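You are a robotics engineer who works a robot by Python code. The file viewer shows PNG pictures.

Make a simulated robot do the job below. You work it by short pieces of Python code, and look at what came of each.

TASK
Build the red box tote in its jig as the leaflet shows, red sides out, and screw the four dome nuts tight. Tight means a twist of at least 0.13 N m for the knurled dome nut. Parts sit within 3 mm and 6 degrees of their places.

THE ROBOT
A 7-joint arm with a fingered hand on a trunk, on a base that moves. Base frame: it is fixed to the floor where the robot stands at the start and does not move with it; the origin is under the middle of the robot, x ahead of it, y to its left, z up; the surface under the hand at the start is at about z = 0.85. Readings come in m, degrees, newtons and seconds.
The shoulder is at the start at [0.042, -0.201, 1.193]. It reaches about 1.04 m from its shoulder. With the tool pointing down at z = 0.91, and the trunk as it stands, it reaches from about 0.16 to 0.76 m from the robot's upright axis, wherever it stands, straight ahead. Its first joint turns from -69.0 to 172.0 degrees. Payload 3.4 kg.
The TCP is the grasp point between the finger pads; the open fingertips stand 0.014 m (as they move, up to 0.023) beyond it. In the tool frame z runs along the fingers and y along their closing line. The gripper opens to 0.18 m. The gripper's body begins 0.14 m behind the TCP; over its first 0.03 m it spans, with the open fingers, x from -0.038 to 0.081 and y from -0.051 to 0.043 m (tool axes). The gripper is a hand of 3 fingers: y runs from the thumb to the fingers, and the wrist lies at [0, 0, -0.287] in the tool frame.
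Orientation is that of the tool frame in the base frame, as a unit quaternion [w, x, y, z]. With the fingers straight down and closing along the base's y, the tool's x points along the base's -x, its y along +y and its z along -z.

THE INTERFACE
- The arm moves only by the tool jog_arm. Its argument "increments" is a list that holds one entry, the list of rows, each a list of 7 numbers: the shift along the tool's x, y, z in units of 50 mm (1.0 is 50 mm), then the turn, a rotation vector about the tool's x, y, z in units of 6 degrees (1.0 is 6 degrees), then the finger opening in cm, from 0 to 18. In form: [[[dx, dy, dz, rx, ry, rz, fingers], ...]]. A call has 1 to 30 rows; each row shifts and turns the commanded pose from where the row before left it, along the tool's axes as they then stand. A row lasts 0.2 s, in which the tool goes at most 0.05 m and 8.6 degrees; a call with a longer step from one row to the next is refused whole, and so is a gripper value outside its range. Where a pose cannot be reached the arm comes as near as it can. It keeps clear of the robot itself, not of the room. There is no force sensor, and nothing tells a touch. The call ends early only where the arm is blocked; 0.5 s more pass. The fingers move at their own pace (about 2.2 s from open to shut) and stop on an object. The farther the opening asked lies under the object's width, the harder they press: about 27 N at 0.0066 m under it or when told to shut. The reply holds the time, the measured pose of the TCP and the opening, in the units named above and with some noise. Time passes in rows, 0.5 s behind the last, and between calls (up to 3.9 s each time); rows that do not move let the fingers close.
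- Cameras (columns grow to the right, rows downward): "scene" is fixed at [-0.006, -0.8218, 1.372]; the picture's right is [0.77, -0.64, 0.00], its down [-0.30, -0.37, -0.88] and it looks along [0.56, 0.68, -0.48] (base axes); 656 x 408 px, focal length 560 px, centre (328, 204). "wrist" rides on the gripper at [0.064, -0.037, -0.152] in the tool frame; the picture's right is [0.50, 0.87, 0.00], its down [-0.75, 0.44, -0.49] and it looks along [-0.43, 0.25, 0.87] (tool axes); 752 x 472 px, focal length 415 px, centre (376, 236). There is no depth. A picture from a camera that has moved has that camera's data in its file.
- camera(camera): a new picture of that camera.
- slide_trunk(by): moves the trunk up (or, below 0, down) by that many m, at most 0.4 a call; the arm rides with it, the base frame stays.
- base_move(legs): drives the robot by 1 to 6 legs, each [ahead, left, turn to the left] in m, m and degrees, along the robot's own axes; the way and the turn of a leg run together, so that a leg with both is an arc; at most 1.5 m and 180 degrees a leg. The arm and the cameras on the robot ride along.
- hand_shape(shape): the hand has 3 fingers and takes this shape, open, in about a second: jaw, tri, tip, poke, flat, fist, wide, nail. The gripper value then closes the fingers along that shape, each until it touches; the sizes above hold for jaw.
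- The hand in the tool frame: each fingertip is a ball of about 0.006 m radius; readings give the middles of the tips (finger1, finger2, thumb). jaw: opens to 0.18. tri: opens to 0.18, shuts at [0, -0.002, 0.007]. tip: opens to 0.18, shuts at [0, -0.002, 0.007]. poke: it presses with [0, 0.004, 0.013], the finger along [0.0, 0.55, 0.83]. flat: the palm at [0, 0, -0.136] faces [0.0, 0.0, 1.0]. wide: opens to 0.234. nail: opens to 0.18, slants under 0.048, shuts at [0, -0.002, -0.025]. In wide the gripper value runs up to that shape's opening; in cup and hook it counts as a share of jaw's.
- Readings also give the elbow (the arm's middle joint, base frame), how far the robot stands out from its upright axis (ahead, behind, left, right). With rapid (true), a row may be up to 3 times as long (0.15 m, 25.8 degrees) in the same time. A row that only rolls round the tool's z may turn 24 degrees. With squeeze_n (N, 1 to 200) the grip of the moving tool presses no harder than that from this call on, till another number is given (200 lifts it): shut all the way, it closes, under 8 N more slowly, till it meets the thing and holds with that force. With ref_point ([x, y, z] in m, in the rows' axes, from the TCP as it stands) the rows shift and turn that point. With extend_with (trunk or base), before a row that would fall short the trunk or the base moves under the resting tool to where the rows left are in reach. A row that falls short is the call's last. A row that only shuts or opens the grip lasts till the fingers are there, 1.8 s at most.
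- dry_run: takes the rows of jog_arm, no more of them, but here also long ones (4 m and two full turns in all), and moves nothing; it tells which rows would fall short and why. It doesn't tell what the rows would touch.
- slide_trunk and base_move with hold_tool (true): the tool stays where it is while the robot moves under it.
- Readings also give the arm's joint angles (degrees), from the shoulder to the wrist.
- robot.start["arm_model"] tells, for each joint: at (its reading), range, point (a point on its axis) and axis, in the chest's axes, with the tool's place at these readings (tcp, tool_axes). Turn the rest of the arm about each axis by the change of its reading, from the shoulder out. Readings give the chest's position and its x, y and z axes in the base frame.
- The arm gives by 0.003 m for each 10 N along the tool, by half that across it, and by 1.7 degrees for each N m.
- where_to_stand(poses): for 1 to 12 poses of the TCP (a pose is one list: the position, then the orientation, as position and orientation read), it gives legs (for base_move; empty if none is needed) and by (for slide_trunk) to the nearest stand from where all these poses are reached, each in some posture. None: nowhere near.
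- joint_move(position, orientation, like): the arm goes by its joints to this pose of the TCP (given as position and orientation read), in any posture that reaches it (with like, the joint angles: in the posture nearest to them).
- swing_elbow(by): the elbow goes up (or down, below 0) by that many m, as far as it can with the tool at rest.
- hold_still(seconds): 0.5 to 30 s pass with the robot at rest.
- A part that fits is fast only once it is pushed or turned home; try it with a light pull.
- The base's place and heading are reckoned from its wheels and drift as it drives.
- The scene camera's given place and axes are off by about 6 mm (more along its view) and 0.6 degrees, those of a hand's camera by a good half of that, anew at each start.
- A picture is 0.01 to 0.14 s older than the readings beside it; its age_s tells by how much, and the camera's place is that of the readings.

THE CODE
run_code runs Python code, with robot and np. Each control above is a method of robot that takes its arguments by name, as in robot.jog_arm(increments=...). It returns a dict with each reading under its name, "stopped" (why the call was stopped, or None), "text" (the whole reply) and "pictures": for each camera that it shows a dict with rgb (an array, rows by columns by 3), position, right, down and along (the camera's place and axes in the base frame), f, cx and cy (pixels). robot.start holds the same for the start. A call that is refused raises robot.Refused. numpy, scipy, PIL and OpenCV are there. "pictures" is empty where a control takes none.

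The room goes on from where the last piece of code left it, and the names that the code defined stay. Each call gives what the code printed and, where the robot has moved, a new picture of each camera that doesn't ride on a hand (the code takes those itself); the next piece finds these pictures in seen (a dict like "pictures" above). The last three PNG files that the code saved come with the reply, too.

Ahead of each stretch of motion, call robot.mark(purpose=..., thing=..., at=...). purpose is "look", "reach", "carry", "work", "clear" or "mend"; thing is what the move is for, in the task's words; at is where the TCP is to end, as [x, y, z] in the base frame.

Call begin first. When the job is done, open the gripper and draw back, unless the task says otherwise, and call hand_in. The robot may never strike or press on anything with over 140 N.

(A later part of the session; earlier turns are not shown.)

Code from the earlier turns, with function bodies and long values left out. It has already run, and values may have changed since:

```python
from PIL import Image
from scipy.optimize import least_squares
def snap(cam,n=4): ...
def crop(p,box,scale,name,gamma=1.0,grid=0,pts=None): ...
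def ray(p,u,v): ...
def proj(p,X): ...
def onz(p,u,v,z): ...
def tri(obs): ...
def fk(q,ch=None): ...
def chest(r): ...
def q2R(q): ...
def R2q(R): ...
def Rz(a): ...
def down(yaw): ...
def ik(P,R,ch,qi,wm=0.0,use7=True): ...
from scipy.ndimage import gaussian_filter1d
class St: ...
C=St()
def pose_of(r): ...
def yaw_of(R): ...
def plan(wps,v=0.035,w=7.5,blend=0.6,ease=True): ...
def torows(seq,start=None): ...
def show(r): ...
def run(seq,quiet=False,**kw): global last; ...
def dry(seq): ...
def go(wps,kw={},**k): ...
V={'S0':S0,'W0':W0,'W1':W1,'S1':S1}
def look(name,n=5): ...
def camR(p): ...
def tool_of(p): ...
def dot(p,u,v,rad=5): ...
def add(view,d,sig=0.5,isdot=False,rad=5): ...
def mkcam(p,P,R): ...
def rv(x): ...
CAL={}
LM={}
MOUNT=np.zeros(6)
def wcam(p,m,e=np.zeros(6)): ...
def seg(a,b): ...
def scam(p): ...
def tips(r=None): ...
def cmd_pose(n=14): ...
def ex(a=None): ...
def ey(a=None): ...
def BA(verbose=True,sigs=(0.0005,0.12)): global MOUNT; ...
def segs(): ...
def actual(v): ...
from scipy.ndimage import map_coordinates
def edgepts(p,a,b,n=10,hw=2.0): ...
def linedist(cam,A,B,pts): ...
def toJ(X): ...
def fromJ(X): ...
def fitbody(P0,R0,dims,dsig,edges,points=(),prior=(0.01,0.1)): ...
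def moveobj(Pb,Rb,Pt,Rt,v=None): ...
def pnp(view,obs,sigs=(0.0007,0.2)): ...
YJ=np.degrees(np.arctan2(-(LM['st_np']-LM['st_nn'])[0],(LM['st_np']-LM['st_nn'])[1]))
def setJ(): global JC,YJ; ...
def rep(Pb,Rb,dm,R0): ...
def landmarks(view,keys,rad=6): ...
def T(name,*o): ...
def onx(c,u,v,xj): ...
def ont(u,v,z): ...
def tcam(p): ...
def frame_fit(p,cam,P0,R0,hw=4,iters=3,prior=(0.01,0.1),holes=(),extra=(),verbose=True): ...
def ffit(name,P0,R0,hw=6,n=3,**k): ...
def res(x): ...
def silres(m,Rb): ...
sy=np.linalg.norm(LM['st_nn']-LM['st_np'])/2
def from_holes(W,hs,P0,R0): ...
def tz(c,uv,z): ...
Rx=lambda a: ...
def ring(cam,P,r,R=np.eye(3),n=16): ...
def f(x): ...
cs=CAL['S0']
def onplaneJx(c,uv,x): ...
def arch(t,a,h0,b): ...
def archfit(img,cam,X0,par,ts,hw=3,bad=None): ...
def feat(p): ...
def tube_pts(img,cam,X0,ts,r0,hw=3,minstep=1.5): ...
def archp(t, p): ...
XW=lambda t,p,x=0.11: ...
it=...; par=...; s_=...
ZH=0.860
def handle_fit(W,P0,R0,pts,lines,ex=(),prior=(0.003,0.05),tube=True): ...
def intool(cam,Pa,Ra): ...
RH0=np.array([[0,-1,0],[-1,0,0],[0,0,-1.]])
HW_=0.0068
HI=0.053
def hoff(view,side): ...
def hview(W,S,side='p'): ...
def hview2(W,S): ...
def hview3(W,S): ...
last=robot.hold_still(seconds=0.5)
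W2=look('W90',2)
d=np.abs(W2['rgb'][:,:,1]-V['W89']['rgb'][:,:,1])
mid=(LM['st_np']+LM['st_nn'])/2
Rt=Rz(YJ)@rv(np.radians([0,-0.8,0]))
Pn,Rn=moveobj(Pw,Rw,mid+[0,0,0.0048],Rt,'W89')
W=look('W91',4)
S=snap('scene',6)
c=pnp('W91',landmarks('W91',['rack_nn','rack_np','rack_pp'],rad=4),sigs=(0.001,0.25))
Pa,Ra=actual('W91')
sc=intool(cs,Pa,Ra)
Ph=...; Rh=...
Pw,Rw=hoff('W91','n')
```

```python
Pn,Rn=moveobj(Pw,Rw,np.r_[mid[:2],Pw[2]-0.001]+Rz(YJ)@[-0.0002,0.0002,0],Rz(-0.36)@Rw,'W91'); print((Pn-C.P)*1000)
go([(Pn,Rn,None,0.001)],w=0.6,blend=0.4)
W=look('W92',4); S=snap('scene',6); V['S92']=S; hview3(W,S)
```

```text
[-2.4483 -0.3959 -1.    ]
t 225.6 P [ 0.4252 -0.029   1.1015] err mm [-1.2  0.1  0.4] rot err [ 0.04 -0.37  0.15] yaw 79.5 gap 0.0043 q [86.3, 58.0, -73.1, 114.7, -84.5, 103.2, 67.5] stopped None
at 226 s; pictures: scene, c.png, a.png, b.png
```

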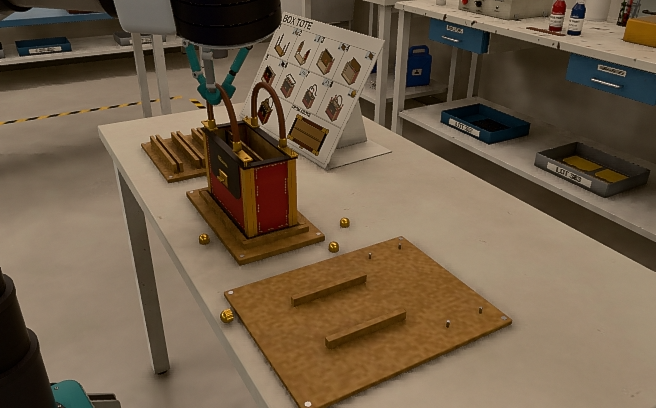

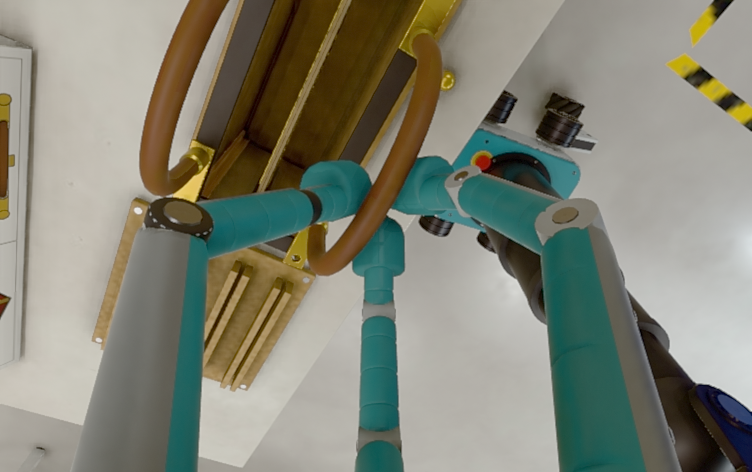

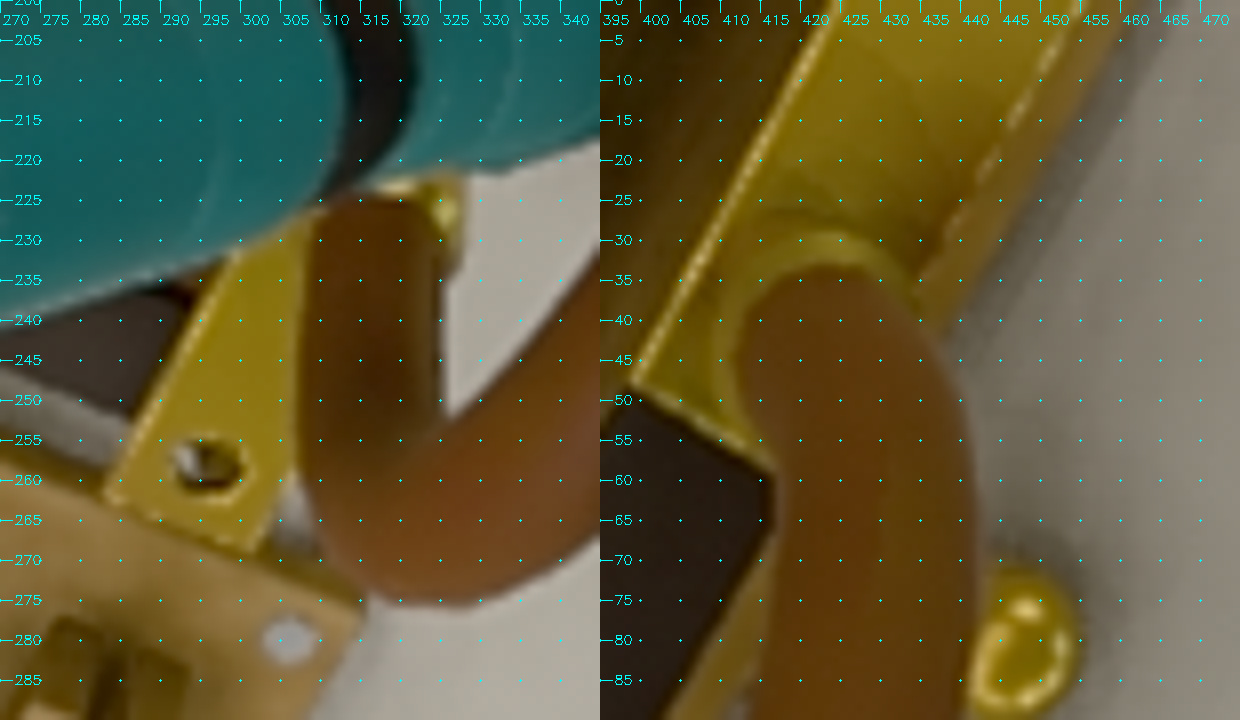

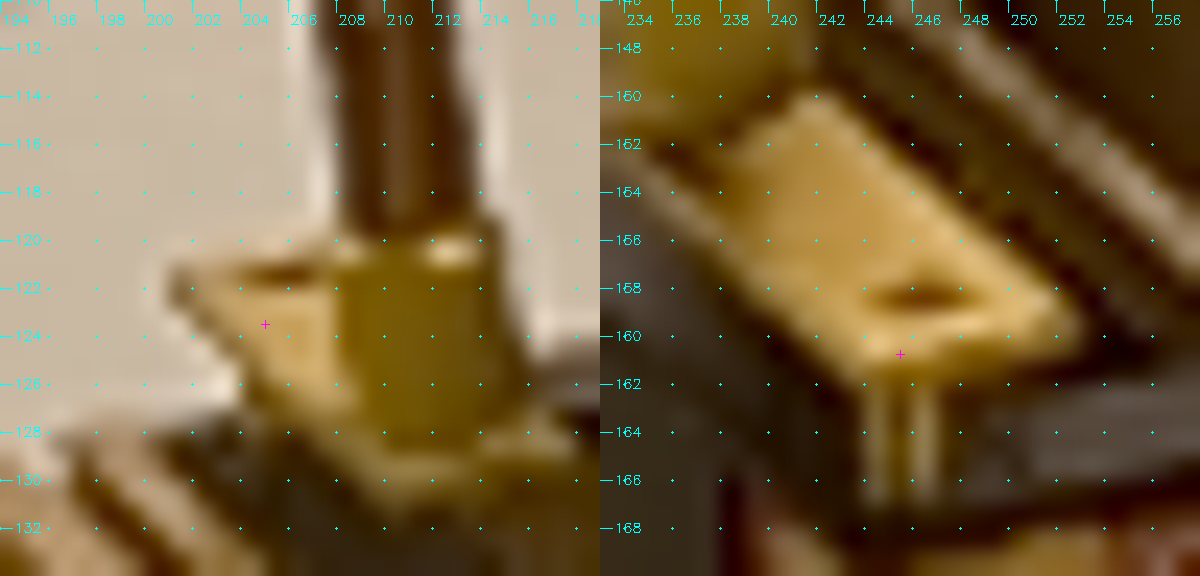

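```python
P1=C.P+Rz(YJ)@[-0.0010,0.0009,0]
run([(C.P+(P1-C.P)*0.6,C.R,C.g),(P1,C.R,C.g)]+[(P1-[0,0,z],C.R,C.g) for z in(0.0005,0.0015,0.003,0.0045,0.006)])
W=look('W93',4); S=snap('scene',6); V['S93']=S; hview3(W,S)
```

```text
t 227.7 P [ 0.4247 -0.0275  1.0946] err mm [-0.8  0.5 -0.5] rot err [ 0.04 -0.37  0.15] yaw 79.5 gap 0.006 q [85.7, 57.9, -73.4, 114.9, -85.0, 102.7, 67.8] stopped None
at 228 s; pictures: scene, c.png, a.png, b.png
```

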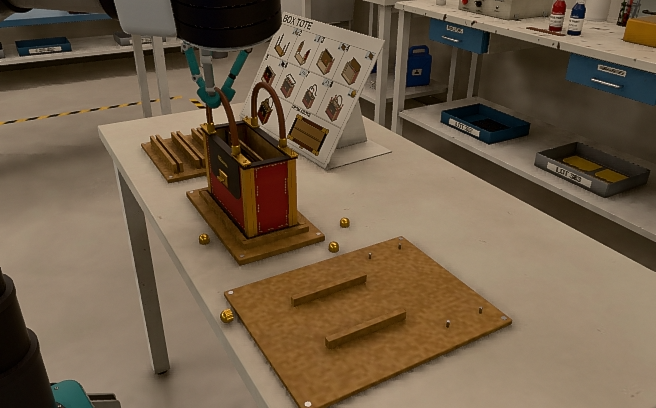

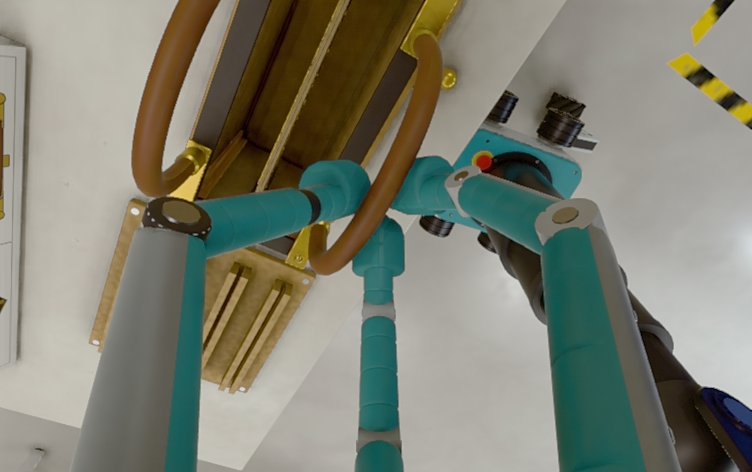

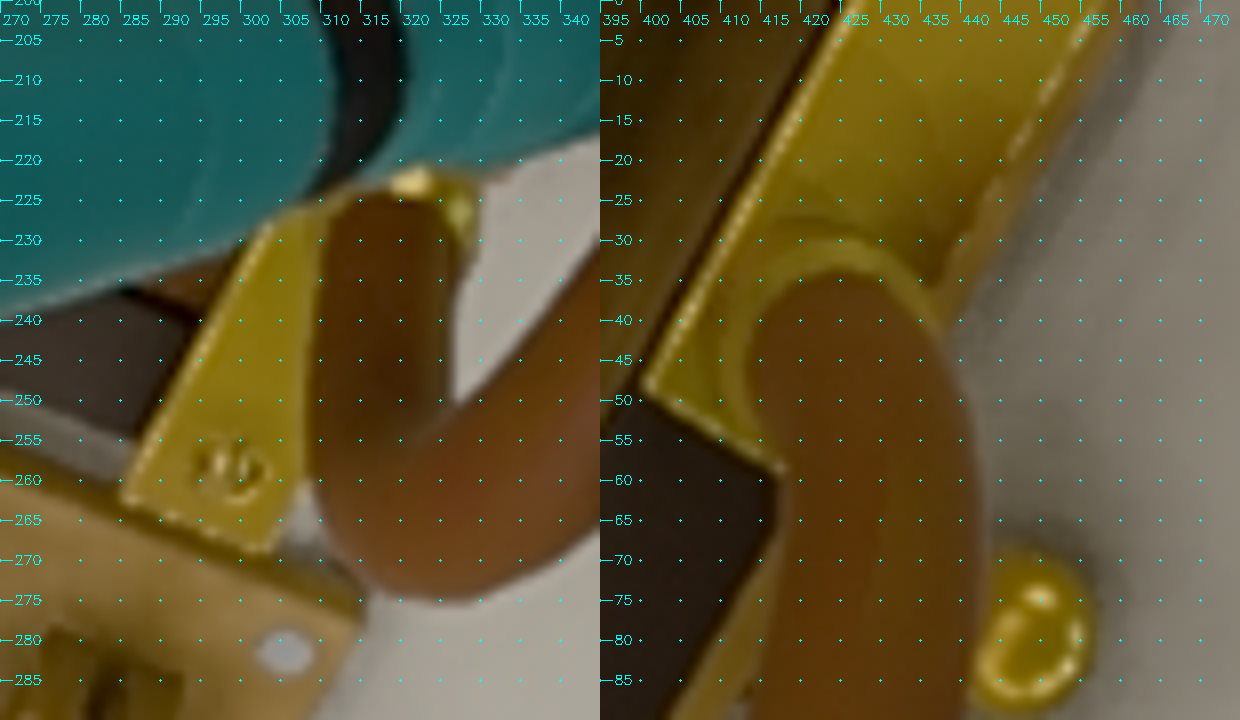

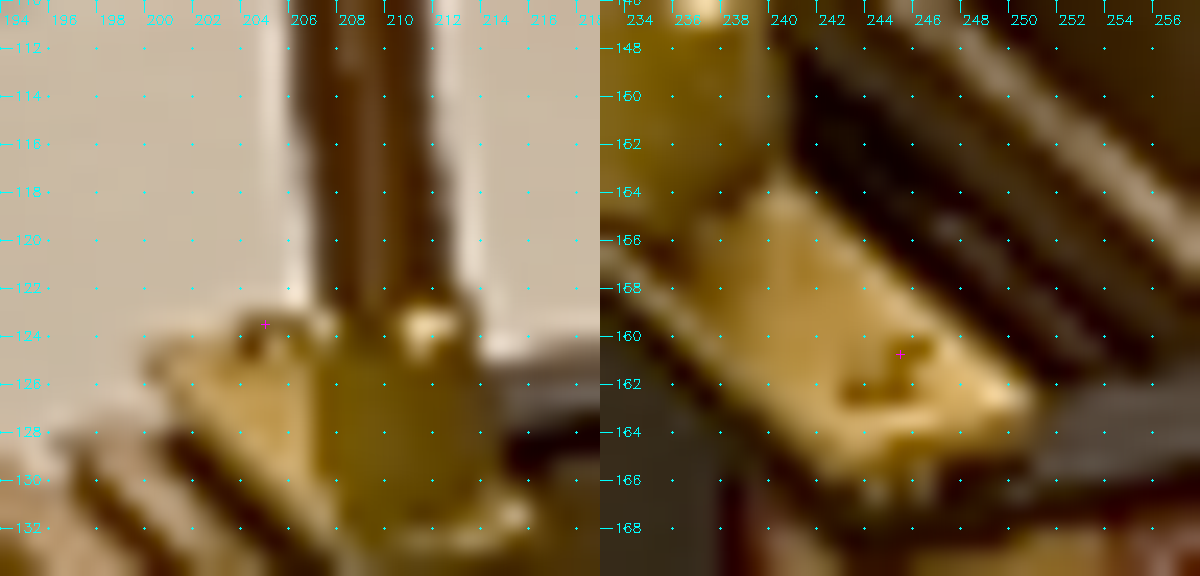

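```python
go([(C.P+Rz(YJ)@[0.003,0.0,-0.0075],None,None,0.002)],blend=0.35)
W=look('W94',4); S=snap('scene',6); V['S94']=S; hview3(W,S); crop(S,(190,60,320,185),8,'c.png',0.7,10);
```

```text
t 229.1 P [ 0.4296 -0.0274  1.0874] err mm [ 1.1  1.2 -0.2] rot err [ 0.04 -0.37  0.15] yaw 79.5 gap 0.0075 q [85.1, 57.9, -73.7, 114.5, -85.8, 102.1, 67.2] stopped None
at 229 s; pictures: scene, a.png, b.png, c.png
```

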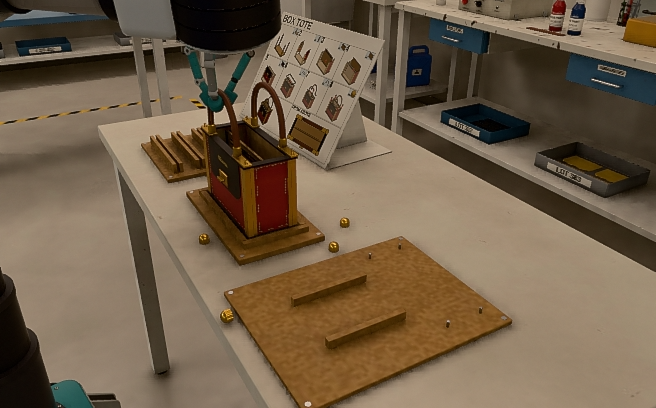

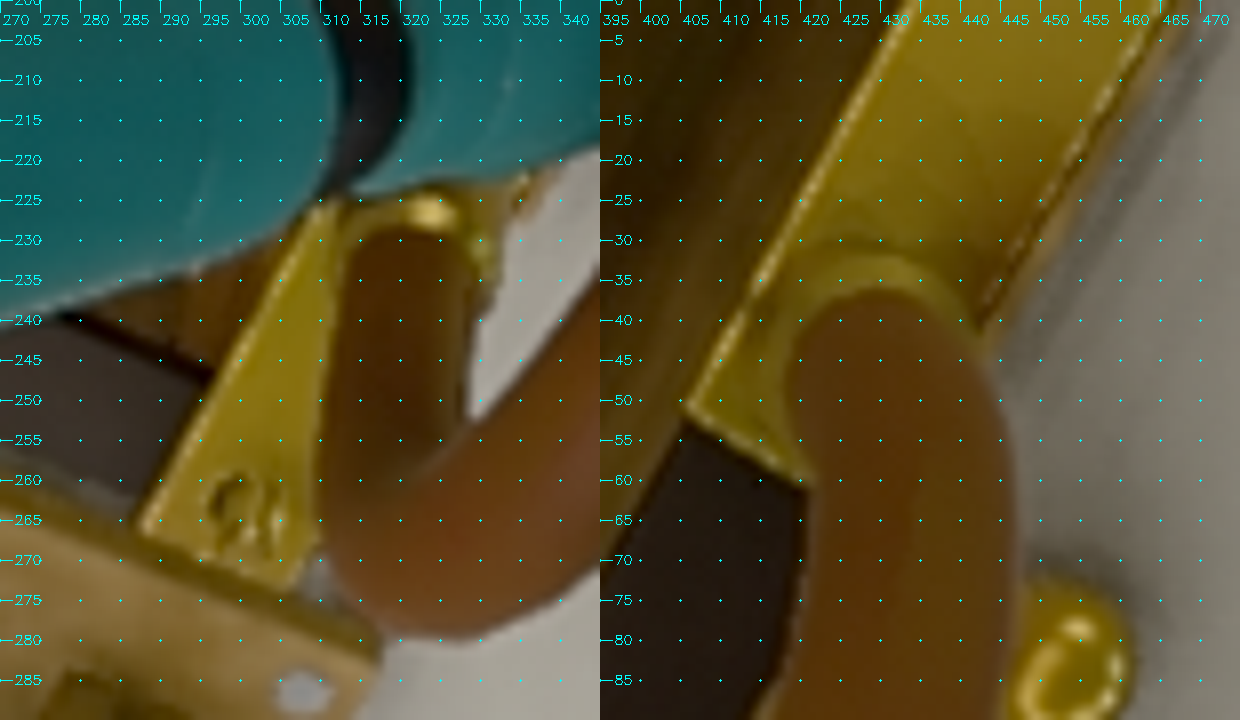

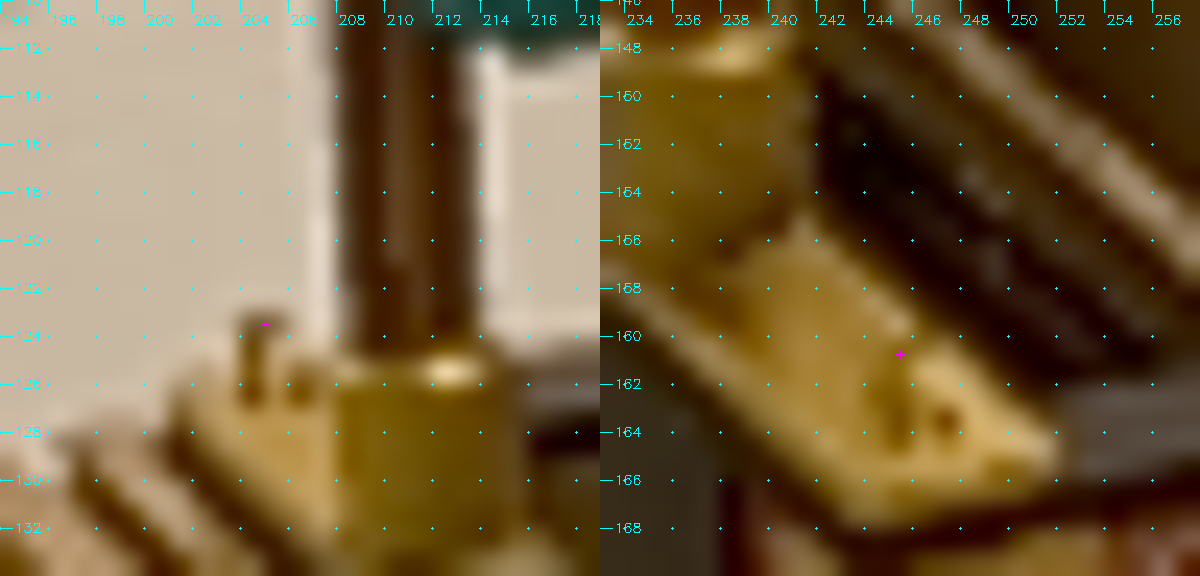

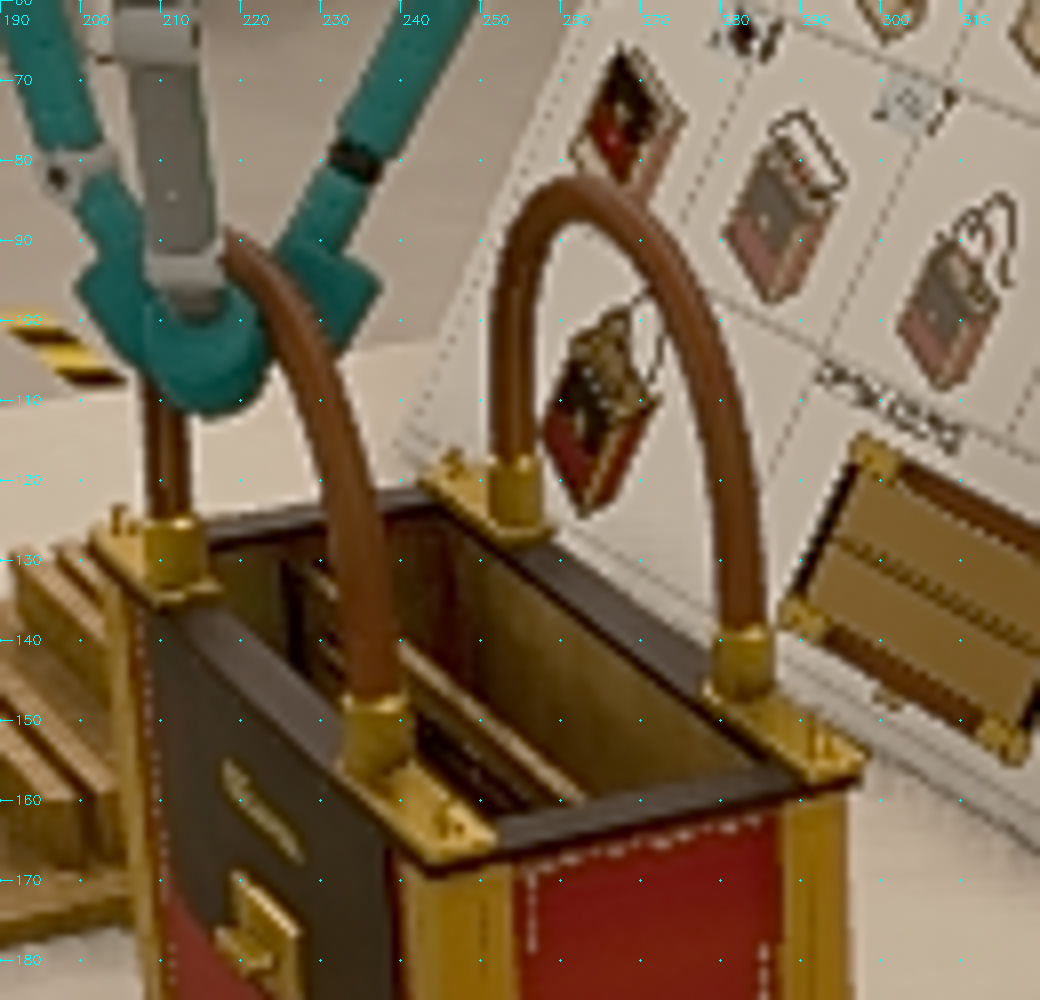

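```python
robot.mark(purpose='clear',thing='handle',at=(C.P+[0,0,0.04]).tolist())
run([(C.P,C.R,4.4)],squeeze_n=12); print(last['fingertips'])
W=look('W95',4); S=snap('scene',6); crop(S,(190,60,320,185),6,'c.png',0.7,10)
t=[crop(V[k],(u-25,v-25,u+25,v+25),8,'t.png',0.6,5) for k,u,v in(('W50',478,413),('W52',475,393),('W45',211,369),('W62',202,343),('W72',699,68),('W74',309,326),('W74',213,348),('W81',277,373))]
Image.fromarray(np.vstack([np.hstack(t[:4]),np.hstack(t[4:])])).save('a.png'); crop(W,(0,0,752,472),1.5,'b.png',0.6); crop(S,(190,60,320,185),6,'c.png',0.7,10);
```

```text
t 230.1 P [ 0.4295 -0.0274  1.0872] err mm [ 1.   1.2 -0.4] rot err [ 0.04 -0.37  0.15] yaw 79.5 gap 0.0445 q [85.0, 57.9, -73.7, 114.5, -85.8, 102.1, 67.1] stopped None
[[0.0244, 0.0147, 0.0065], [-0.0246, 0.0146, 0.0081], [0.0002, -0.0285, 0.0064]]
at 230 s; pictures: scene, a.png, b.png, c.png
```

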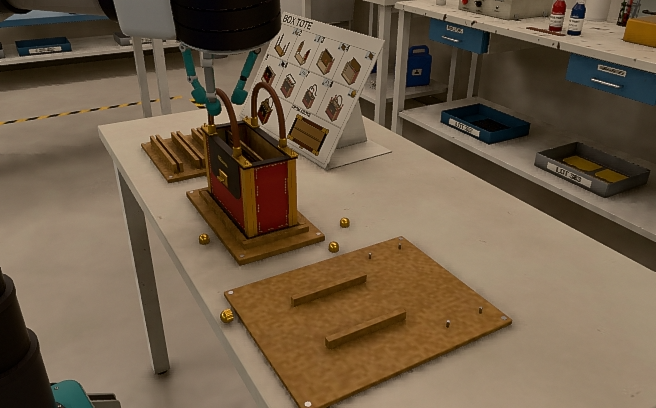

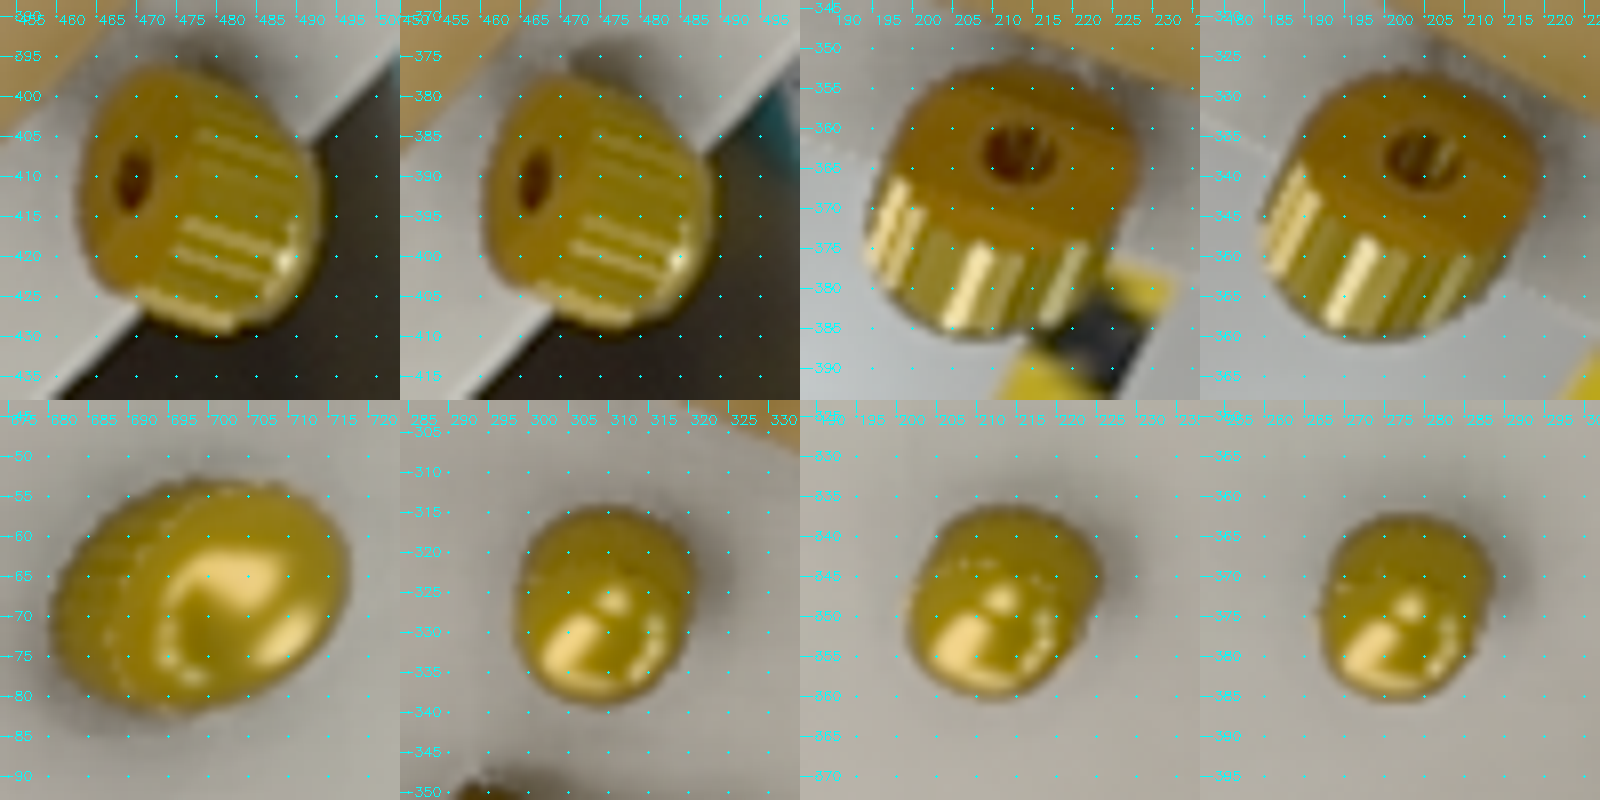

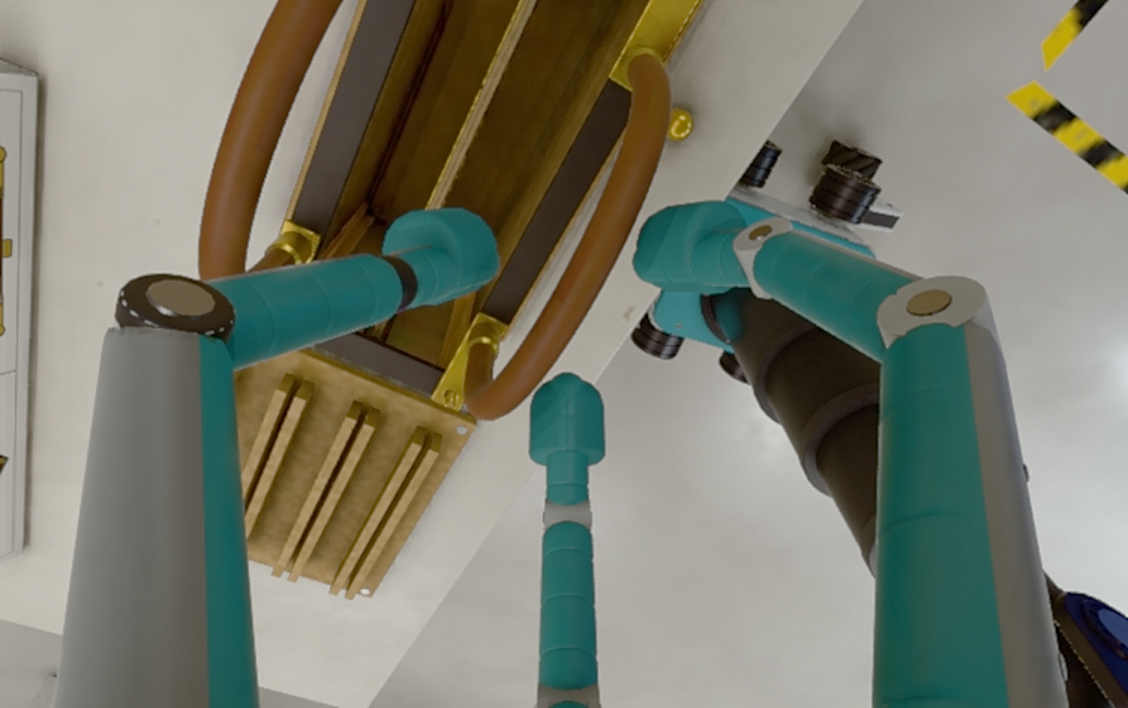

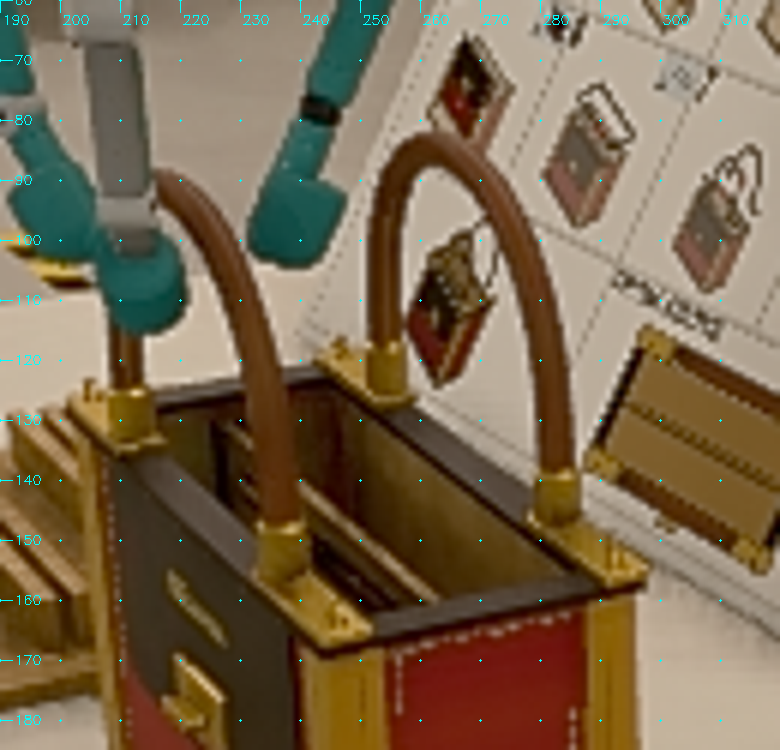

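```python
def nut_pts(dm,n=48):
    Rn,Hc,Hd,Rd=dm; a=np.linspace(0,2*np.pi,n,endpoint=False); cs_,sn=np.cos(a),np.sin(a); o=[]
    for z in(0,Hc): o.append(np.c_[Rn*cs_,Rn*sn,np.full(n,z)])
    for b in np.linspace(0,np.pi/2,12): o.append(np.c_[Rd*np.cos(b)*cs_,Rd*np.cos(b)*sn,np.full(n,Hc+Hd*np.sin(b))])
    return np.vstack(o)
def gold(p):
    r=p['rgb'].astype(float); return (r[:,:,0]-r[:,:,2])/(r[:,:,0]+r[:,:,2]+12)
def sil(p,cam,P,R,dm,hw=3,n=40,img=None):
    """outline points (uv, outward normal) near the predicted outline"""
    U=proj(cam,P+nut_pts(dm)@R.T); out=[]; G=gold(p) if img is None else img; rgb=p['rgb']
    for a in np.linspace(0,2*np.pi,n,endpoint=False):
        nn=np.array([np.cos(a),np.sin(a)]); h=U@nn; w=np.exp((h-h.max())/0.15); q=(w@U)/w.sum(); q=q+nn*(h.max()-q@nn)
        s_=np.arange(-hw-2,hw+2.01,0.1); Q=q+s_[:,None]*nn
        if Q.min()<1 or Q[:,0].max()>G.shape[1]-2 or Q[:,1].max()>G.shape[0]-2: continue
        col=np.array([map_coordinates(rgb[:,:,k].astype(float),[Q[:,1]-.5,Q[:,0]-.5],order=1) for k in range(3)])
        if np.any(col[1]>col[0]*1.1+3): continue
        pr=map_coordinates(G,[Q[:,1]-.5,Q[:,0]-.5],order=1); g=-gaussian_filter1d(pr,5,order=1); g[np.abs(s_)>hw]=0; i=np.argmax(g)
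        if g[i]*10<0.08: continue
        wg=np.clip(g-0.6*g[i],0,None)*(np.abs(s_-s_[i])<1.5); out.append((q+nn*(wg@s_)/wg.sum(),nn))
    return out
def silres(cam,P,R,dm,ob):
    U=proj(cam,P+nut_pts(dm)@R.T); return np.array([(U@n).max()-u@n for u,n in ob])
NUT={'A':np.array([0.36,-0.055,0.851]),'B':np.array([0.517,-0.21,0.851]),'C':np.array([0.585,-0.165,0.851])}
S=V['S86']
for k,uv in(('A',(204.2,239.5)),('B',(333.8,247.2)),('C',(344.7,223))): NUT[k]=np.r_[tz(cs,uv,0.858)[:2],0.851]
print(NUT)
views={'A':[('S86',cs),('W83',CAL['W83']),('W89',CAL['W89']),('W73',CAL['W73'])],'B':[('S86',cs),('W73',CAL['W73']),('W74',CAL['W74'])],'C':[('S86',cs),('W73',CAL['W73']),('W74',CAL['W74']),('W72',CAL['W72']),('W67',CAL['W67'])]}
x=np.r_[NUT['A'][:2],NUT['B'][:2],NUT['C'][:2],0.008,0.009,0.007,0.0075,0.851]
for it in range(4):
    ob=[(i,cam,sil(V[v],cam,np.r_[x[2*i:2*i+2],x[10]],np.eye(3),x[6:10],hw=5 if it<2 else 2)) for i,k in enumerate('ABC') for v,cam in views[k]]
    def f(x):
        o=[[(x[10]-0.851)/0.0005],x[11:]/1.0]
        for j,(i,cam,o_) in enumerate(ob):
            if o_: o.append((silres(cam,np.r_[x[2*i:2*i+2],x[10]],np.eye(3),x[6:10],o_)+np.array([n@x[11+2*j:13+2*j] for u,n in o_]))/0.6)
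        return np.concatenate(o)
    s_=least_squares(f,np.r_[x[:11],np.zeros(2*len(ob))],x_scale=np.r_[np.full(11,0.001),np.ones(2*len(ob))],loss='cauchy'); x=s_.x
print(x[:11]*1000,np.round(x[11:],1),[len(o[2]) for o in ob],np.median(np.abs(s_.fun))*0.6)
DM=x[6:10].copy()
for i,k in enumerate('ABC'): NUT[k]=np.r_[x[2*i:2*i+2],x[10]]; print(k,toJ(NUT[k])*1000)
```

```text
{'A': array([ 0.3583, -0.0637,  0.851 ]), 'B': array([ 0.5147, -0.2244,  0.851 ]), 'C': array([ 0.5825, -0.1756,  0.851 ])}
Traceback (most recent call last):
  File "code149", line 36, in <module>
    s_=least_squares(f,np.r_[x[:11],np.zeros(2*len(ob))],x_scale=np.r_[np.full(11,0.001),np.ones(2*len(ob))],loss='cauchy'); x=s_.x
  File "code149", line 34, in f
    if o_: o.append((silres(cam,np.r_[x[2*i:2*i+2],x[10]],np.eye(3),x[6:10],o_)+np.array([n@x[11+2*j:13+2*j] for u,n in o_]))/0.6)
                     ~~~~~~^^^^^^^^^^^^^^^^^^^^^^^^^^^^^^^^^^^^^^^^^^^^^^^^^^^^
  File "code149", line 22, in silres
    U=proj(cam,P+nut_pts(dm)@R.T); return np.array([(U@n).max()-u@n for u,n in ob])
  File "code2", line 37, in proj
    def proj(p,X):
    
<run_path>.BrokenOff: this piece has run for an hour
at 230 s; pictures: none, as the robot has not moved
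```

```python
import time
t0=time.time(); U=proj(cs,nut_pts([0.008,0.009,0.007,0.0075])+NUT['A']); print(time.time()-t0,U.shape, it, x[:11], [len(o[2]) for o in ob])
```

```text
0.004513263702392578 (672, 2) 3 [ 0.3614 -0.057   0.5192 -0.2187  0.5808 -0.1687  0.0083  0.0075  0.0018  0.0083  0.8487] [40, 40, 40, 40, 40, 40, 40, 25, 16, 16, 13, 14]
at 230 s; pictures: none, as the robot has not moved
```

```python
tc=tcam(V['W74'])
def onfinger(uv,az,off):
    u=np.array([np.cos(np.radians(az)),np.sin(np.radians(az)),0]); n=np.array([-u[1],u[0],0]); sg=np.sign(n@tc['position'])
    d=tc['along']+tc['right']*(uv[0]-tc['cx'])/tc['f']+tc['down']*(uv[1]-tc['cy'])/tc['f']; t=(sg*off-n@tc['position'])/(n@d); X=tc['position']+t*d; return np.round([X@u*1000,X[2]*1000],1)
for nm,kn,di,th in(('W74 g3.25',(1206/2,410/2),(987/2,322/2),(277/2,403/2)),('W87 g0.6',(1128/2,431/2),(919/2,352/2),(361/2,424/2)),('W86 g3.75',(1222/2,408/2),(1001/2,318/2),(266/2,401/2))):
    for off in(0.007,0.009): print(nm,off,'f1 knuckle',onfinger(kn,30,off),'distal',onfinger(di,30,off-0.001),'thumb knuckle',onfinger(th,-90,off))
t=[]
for v,cam,k in(('W74',CAL['W74'],'B'),('W74',CAL['W74'],'C'),('W72',CAL['W72'],'C'),('S86',cs,'B')):
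    P=np.array({'B':[0.5192,-0.2187,0.851],'C':[0.5808,-0.1687,0.851]}[k]); u,v_=proj(cam,P+[0,0,0.006]).astype(int)
    dm=[0.0083,0.008,0.005,0.0078]; U=proj(cam,P+nut_pts(dm,24)); 
    from scipy.spatial import ConvexHull
    t.append(crop(V[v],(u-24,v_-24,u+24,v_+24),8,'t.png',0.6,5,U[ConvexHull(U).vertices]))
Image.fromarray(np.hstack(t)).save('a.png')
```

```text
W74 g3.25 0.007 f1 knuckle [ 61.7 -70.8] distal [ 48.6 -20.3] thumb knuckle [ 64.8 -71.3]
W74 g3.25 0.009 f1 knuckle [ 60.9 -73.6] distal [ 48.2 -24.7] thumb knuckle [ 63.9 -74.1]
W87 g0.6 0.007 f1 knuckle [ 53.9 -68.2] distal [ 36.4 -18.3] thumb knuckle [ 56.6 -68.3]
W87 g0.6 0.009 f1 knuckle [ 53.4 -71.1] distal [ 36.5 -22.8] thumb knuckle [ 56.  -71.2]
W86 g3.75 0.007 f1 knuckle [ 63.  -71.7] distal [ 50.8 -21.5] thumb knuckle [ 65.7 -71.8]
W86 g3.75 0.009 f1 knuckle [ 62.2 -74.5] distal [ 50.3 -25.9] thumb knuckle [ 64.8 -74.6]
at 230 s; pictures: t.png, a.png
```

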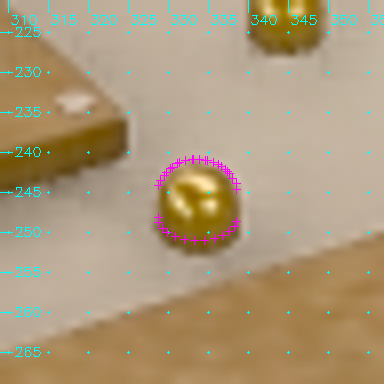

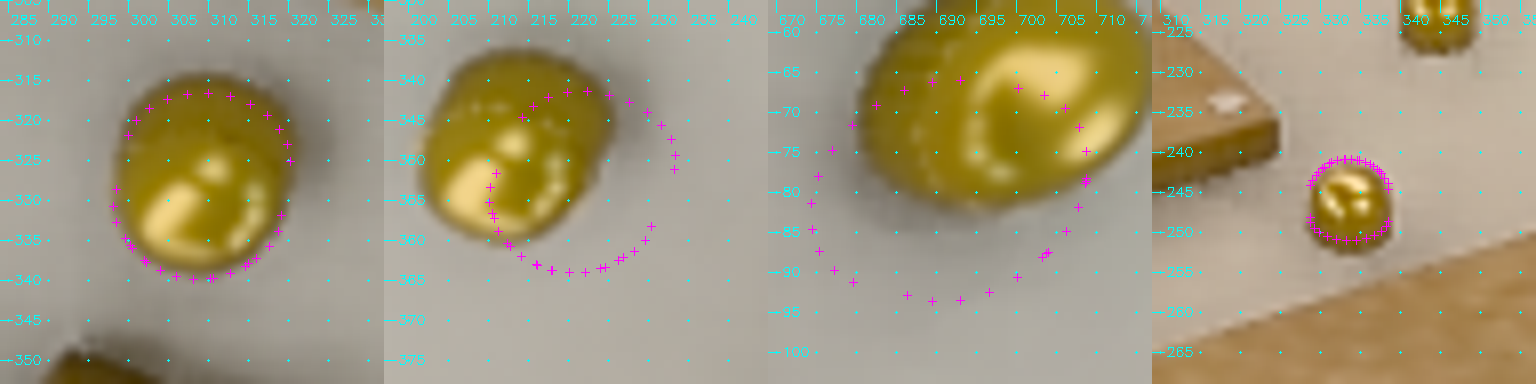

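```python
def tri2(obs):
    A=np.zeros((3,3));b=np.zeros(3)
    for c,uv in obs:
        d=c['along']+c['right']*(uv[0]-c['cx'])/c['f']+c['down']*(uv[1]-c['cy'])/c['f'];d/=np.linalg.norm(d);M=np.eye(3)-np.outer(d,d);A+=M;b+=M@c['position']
    X=np.linalg.solve(A,b); print(X,[np.round(proj(c,X)-uv,1) for c,uv in obs]); return X
NUT['B']=tri2([(CAL['W74'],(309,326.7)),(CAL['W73'],(312,311.5)),(cs,(333.7,246.8))])
NUT['C']=tri2([(CAL['W74'],(213,348)),(CAL['W73'],(220.5,333)),(CAL['W72'],(698.5,67.5)),(cs,(344.7,222.5))])
NUT['A']=tri2([(CAL['W83'],(448,85.5)),(cs,(204.2,239))])
print({k:toJ(v)*1000 for k,v in NUT.items()},{k:toJ(LM[k])*1000 for k in LM if k[:3] in('jig','boa')})
Pg=np.r_[NUT['B'][:2],0.851+0.0135]-[0.0012,0,0]; Rg=down(145)
robot.mark(purpose='reach',thing='dome nut',at=Pg.tolist())
seq=plan([(C.P+[0,0,0.042],None,None,0.018),(fromJ([0.02,-0.125,1.13]),down(105),3.6),(fromJ([0.07,-0.18,1.05]),down(130),3.0),(Pg+[0,0,0.07],Rg,2.8),(Pg+[0,0,0.022],None,None,0.018)],blend=0.7)
for P_,R_,g_ in seq: print(np.round(toJ(P_)*1000),end=' ')
dry(seq)
```

```text
[ 0.5195 -0.2188  0.8538] [array([0.2, 0. ]), array([-0.2,  0.2]), array([0.1, 0.1])]
[ 0.5887 -0.1689  0.8535] [array([-0.1,  0.4]), array([-0.2, -0.1]), array([-0.3,  0.3]), array([0.1, 0.1])]
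[ 0.3621 -0.0565  0.854 ] [array([0.1, 0.2]), array([0.1, 0. ])]
{'A': array([-105.085 ,  -40.2903,  853.9605]), 'B': array([  78.3348, -172.5042,  853.817 ]), 'C': array([ 137.7517, -111.2909,  853.4694])} {'board_nn': array([-122.0902, -454.8776,  859.3091]), 'board_np': array([-122.1768, -209.6477,  859.141 ]), 'board_pn': array([ 190.544 , -454.7513,  859.2094]), 'board_pp': array([ 190.4525, -209.4845,  859.2145]), 'jig_nn': array([ -71.6254, -131.7601,  860.9704]), 'jig_np': array([-71.6218, 130.7165, 860.9618]), 'jig_pn': array([  71.087 , -131.7862,  860.9804]), 'jig_pp': array([ 71.0779, 130.6949, 861.0026])}
[ -45.   -1. 1097.] [ -44.   -2. 1112.] [ -40.  -10. 1125.] [ -28.  -33. 1129.] [ -12.  -63. 1130.] [   4.  -94. 1129.] [  20. -121. 1123.] [  35. -141. 1105.] [  50. -158. 1082.] [  63. -172. 1057.] [  71. -177. 1027.] [  74. -176.  993.] [  76. -174.  959.] [  77. -173.  931.] [  77. -173.  911.] [  77. -173.  895.] [  77. -173.  886.] 17 rows: every row is in reach
fingertips at the last pose, as now bent (base frame): [[0.532, -0.244, 0.88], [0.491, -0.216, 0.88], [0.536, -0.196, 0.88]]
at 230 s; pictures: scene
```

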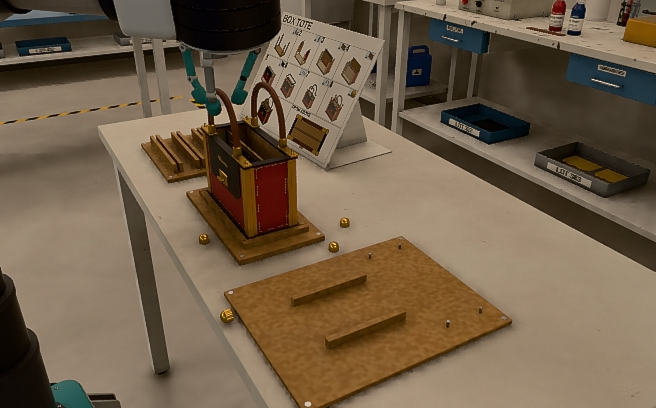

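```python
run(seq)
W=look('W96',6); c=wcam(W,MOUNT); S=snap('scene',6); V['S96']=S
crop(W,(0,0,752,472),2,'a.png',0.6,0,[proj(c,X) for X in [NUT['B'],NUT['C']]+[LM[k] for k in LM if k[:2] in('p1','p2','ji','bo')] if (X-c['position'])@c['along']>0.05])
u,v=proj(c,NUT['B']).astype(int); crop(W,(u-35,v-35,u+35,v+35),12,'b.png',0.6,5); print(last['fingertips'])
```

```text
t 234.1 P [ 0.5196 -0.2163  0.886 ] err mm [ 1.3  2.5 -0.5] rot err [-0.18 -0.18  0.09] yaw 145.1 gap 0.0286 q [68.7, 67.6, -81.1, 88.9, -98.6, 78.3, -33.7] stopped None
[[0.0182, 0.0105, 0.0068], [-0.0178, 0.0108, 0.0071], [0.0008, -0.0194, 0.0071]]
at 234 s; pictures: scene, a.png, b.png
```

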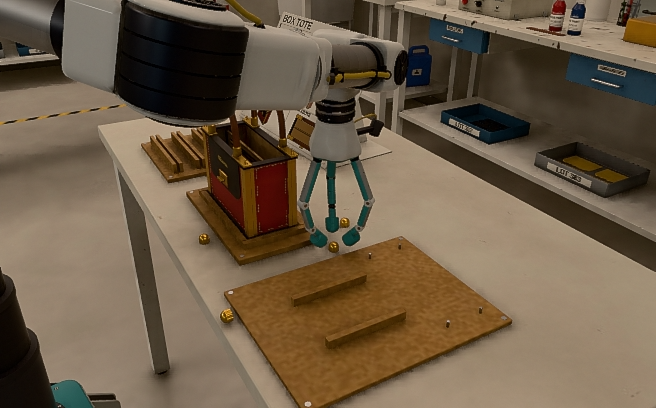

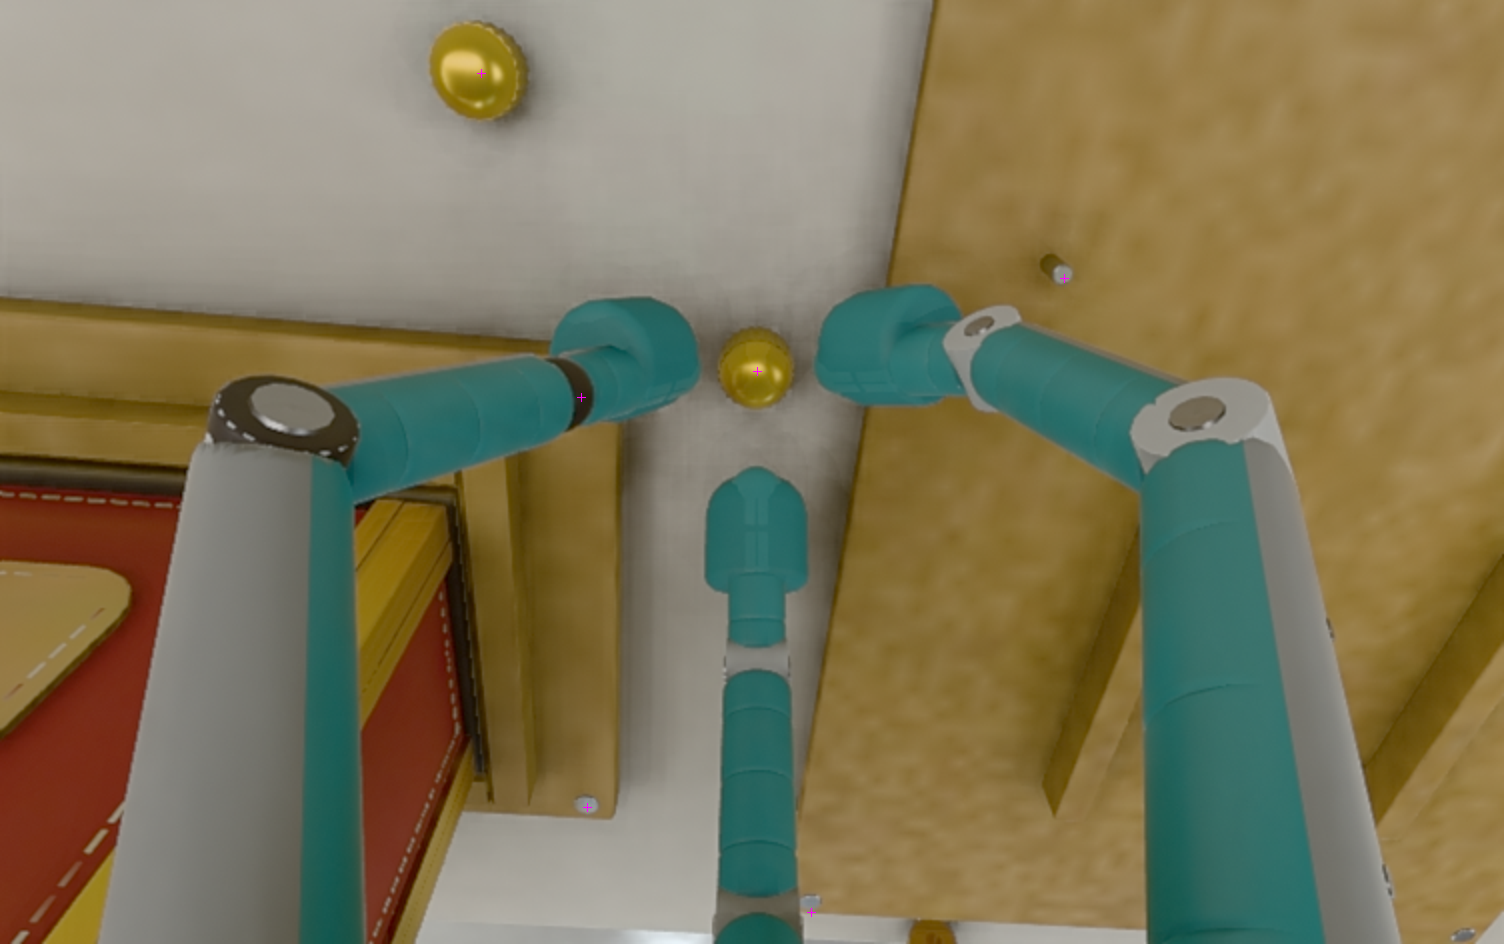

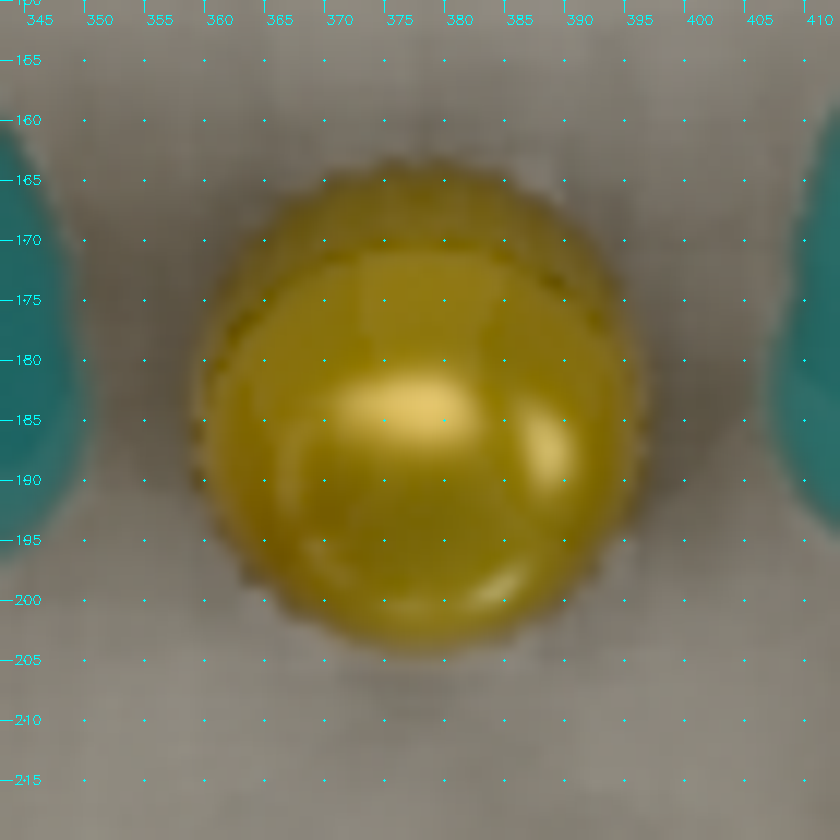

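```python
c=pnp('W96',landmarks('W96',['jig_nn'],rad=7)+[('board_np',dot(W,405.3,450.5,4),1.5),('p1p',dot(W,531.3,136.8,6),0.7)],sigs=(0.001,0.2))
_a=np.linspace(0,2*np.pi,72,endpoint=False); _C,_S=np.cos(_a),np.sin(_a)
def nut_pts(dm,n=None):
    Rn,Hc,Hd,Rd=dm; b=np.linspace(0,np.pi/2,7); r=np.r_[Rn,Rn,Rd*np.cos(b)]; z=np.r_[0,Hc,Hc+Hd*np.sin(b)]
    return np.c_[(r[:,None]*_C).ravel(),(r[:,None]*_S).ravel(),np.repeat(z,72)]
def silres(cam,P,R,dm,ob):
    U=proj(cam,P+nut_pts(dm)@R.T); return (U@ob[1].T).max(0)-(ob[0]*ob[1]).sum(1)
def sil2(*a,**k):
    o=sil(*a,**k); return (np.array([u for u,n in o]).reshape(-1,2),np.array([n for u,n in o]).reshape(-1,2))
x=np.r_[NUT['B'][:2],NUT['C'][:2],0.0089,0.009,0.004,0.8485]
vs=[(0,'W96',c),(1,'W96',c),(0,'W74',CAL['W74']),(1,'W74',CAL['W74']),(1,'W72',CAL['W72']),(0,'S86',cs),(1,'S86',cs)]
t0=time.time(); off=np.zeros(2*len(vs))
dmf=lambda x:[x[4],x[5],x[6],x[4]*0.95]
for it in range(3):
    ob=[sil2(V[v],cam,np.r_[x[2*i:2*i+2],x[7]],np.eye(3),dmf(x),hw=3,n=28) for i,v,cam in vs]
    def f(y):
        o=[y[8:]/0.7]
        for j,(i,v,cam) in enumerate(vs): o.append((silres(cam,np.r_[y[2*i:2*i+2],y[7]],np.eye(3),dmf(y),ob[j])+ob[j][1]@y[8+2*j:10+2*j])/0.5)
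        return np.concatenate(o)
    s_=least_squares(f,np.r_[x,off],x_scale=np.r_[np.full(8,0.001),np.ones(len(off))],loss='soft_l1',max_nfev=12); x,off=s_.x[:8],s_.x[8:]
    if time.time()-t0>120: break
print(time.time()-t0,x*1000,off.round(1),np.median(np.abs(s_.fun))*0.5)
t=[]
for j,(i,v,cam) in enumerate(vs[:4]):
    P=np.r_[x[2*i:2*i+2],x[7]]; u,v_=proj(cam,P+[0,0,0.006]).astype(int); U=proj(cam,P+nut_pts(dmf(x)))+off[2*j:2*j+2]
    t.append(crop(V[v],(u-30,v_-30,u+30,v_+30),6.5,'t.png',0.6,5,np.vstack([U[ConvexHull(U).vertices][::3],U[72:144:4]])))
Image.fromarray(np.hstack(t)).save('a.png')
```

```text
W96 e [-0.3995 -0.0642  0.1812] [-0.1348  0.0992 -0.1079] res [-0.1 -0.5  0.7  2.7 -0.   0.3]
5.710989952087402 [ 519.4818 -218.7639  588.6164 -169.0847    8.5913    7.5749    6.6851  849.2967] [-0.1 -0.  -0.1  0.1  0.4  0.1  0.5 -0.4  0.2 -0.3  0.1  0.6 -0.   0.6] 0.1937817037980412
at 234 s; pictures: t.png, a.png
```

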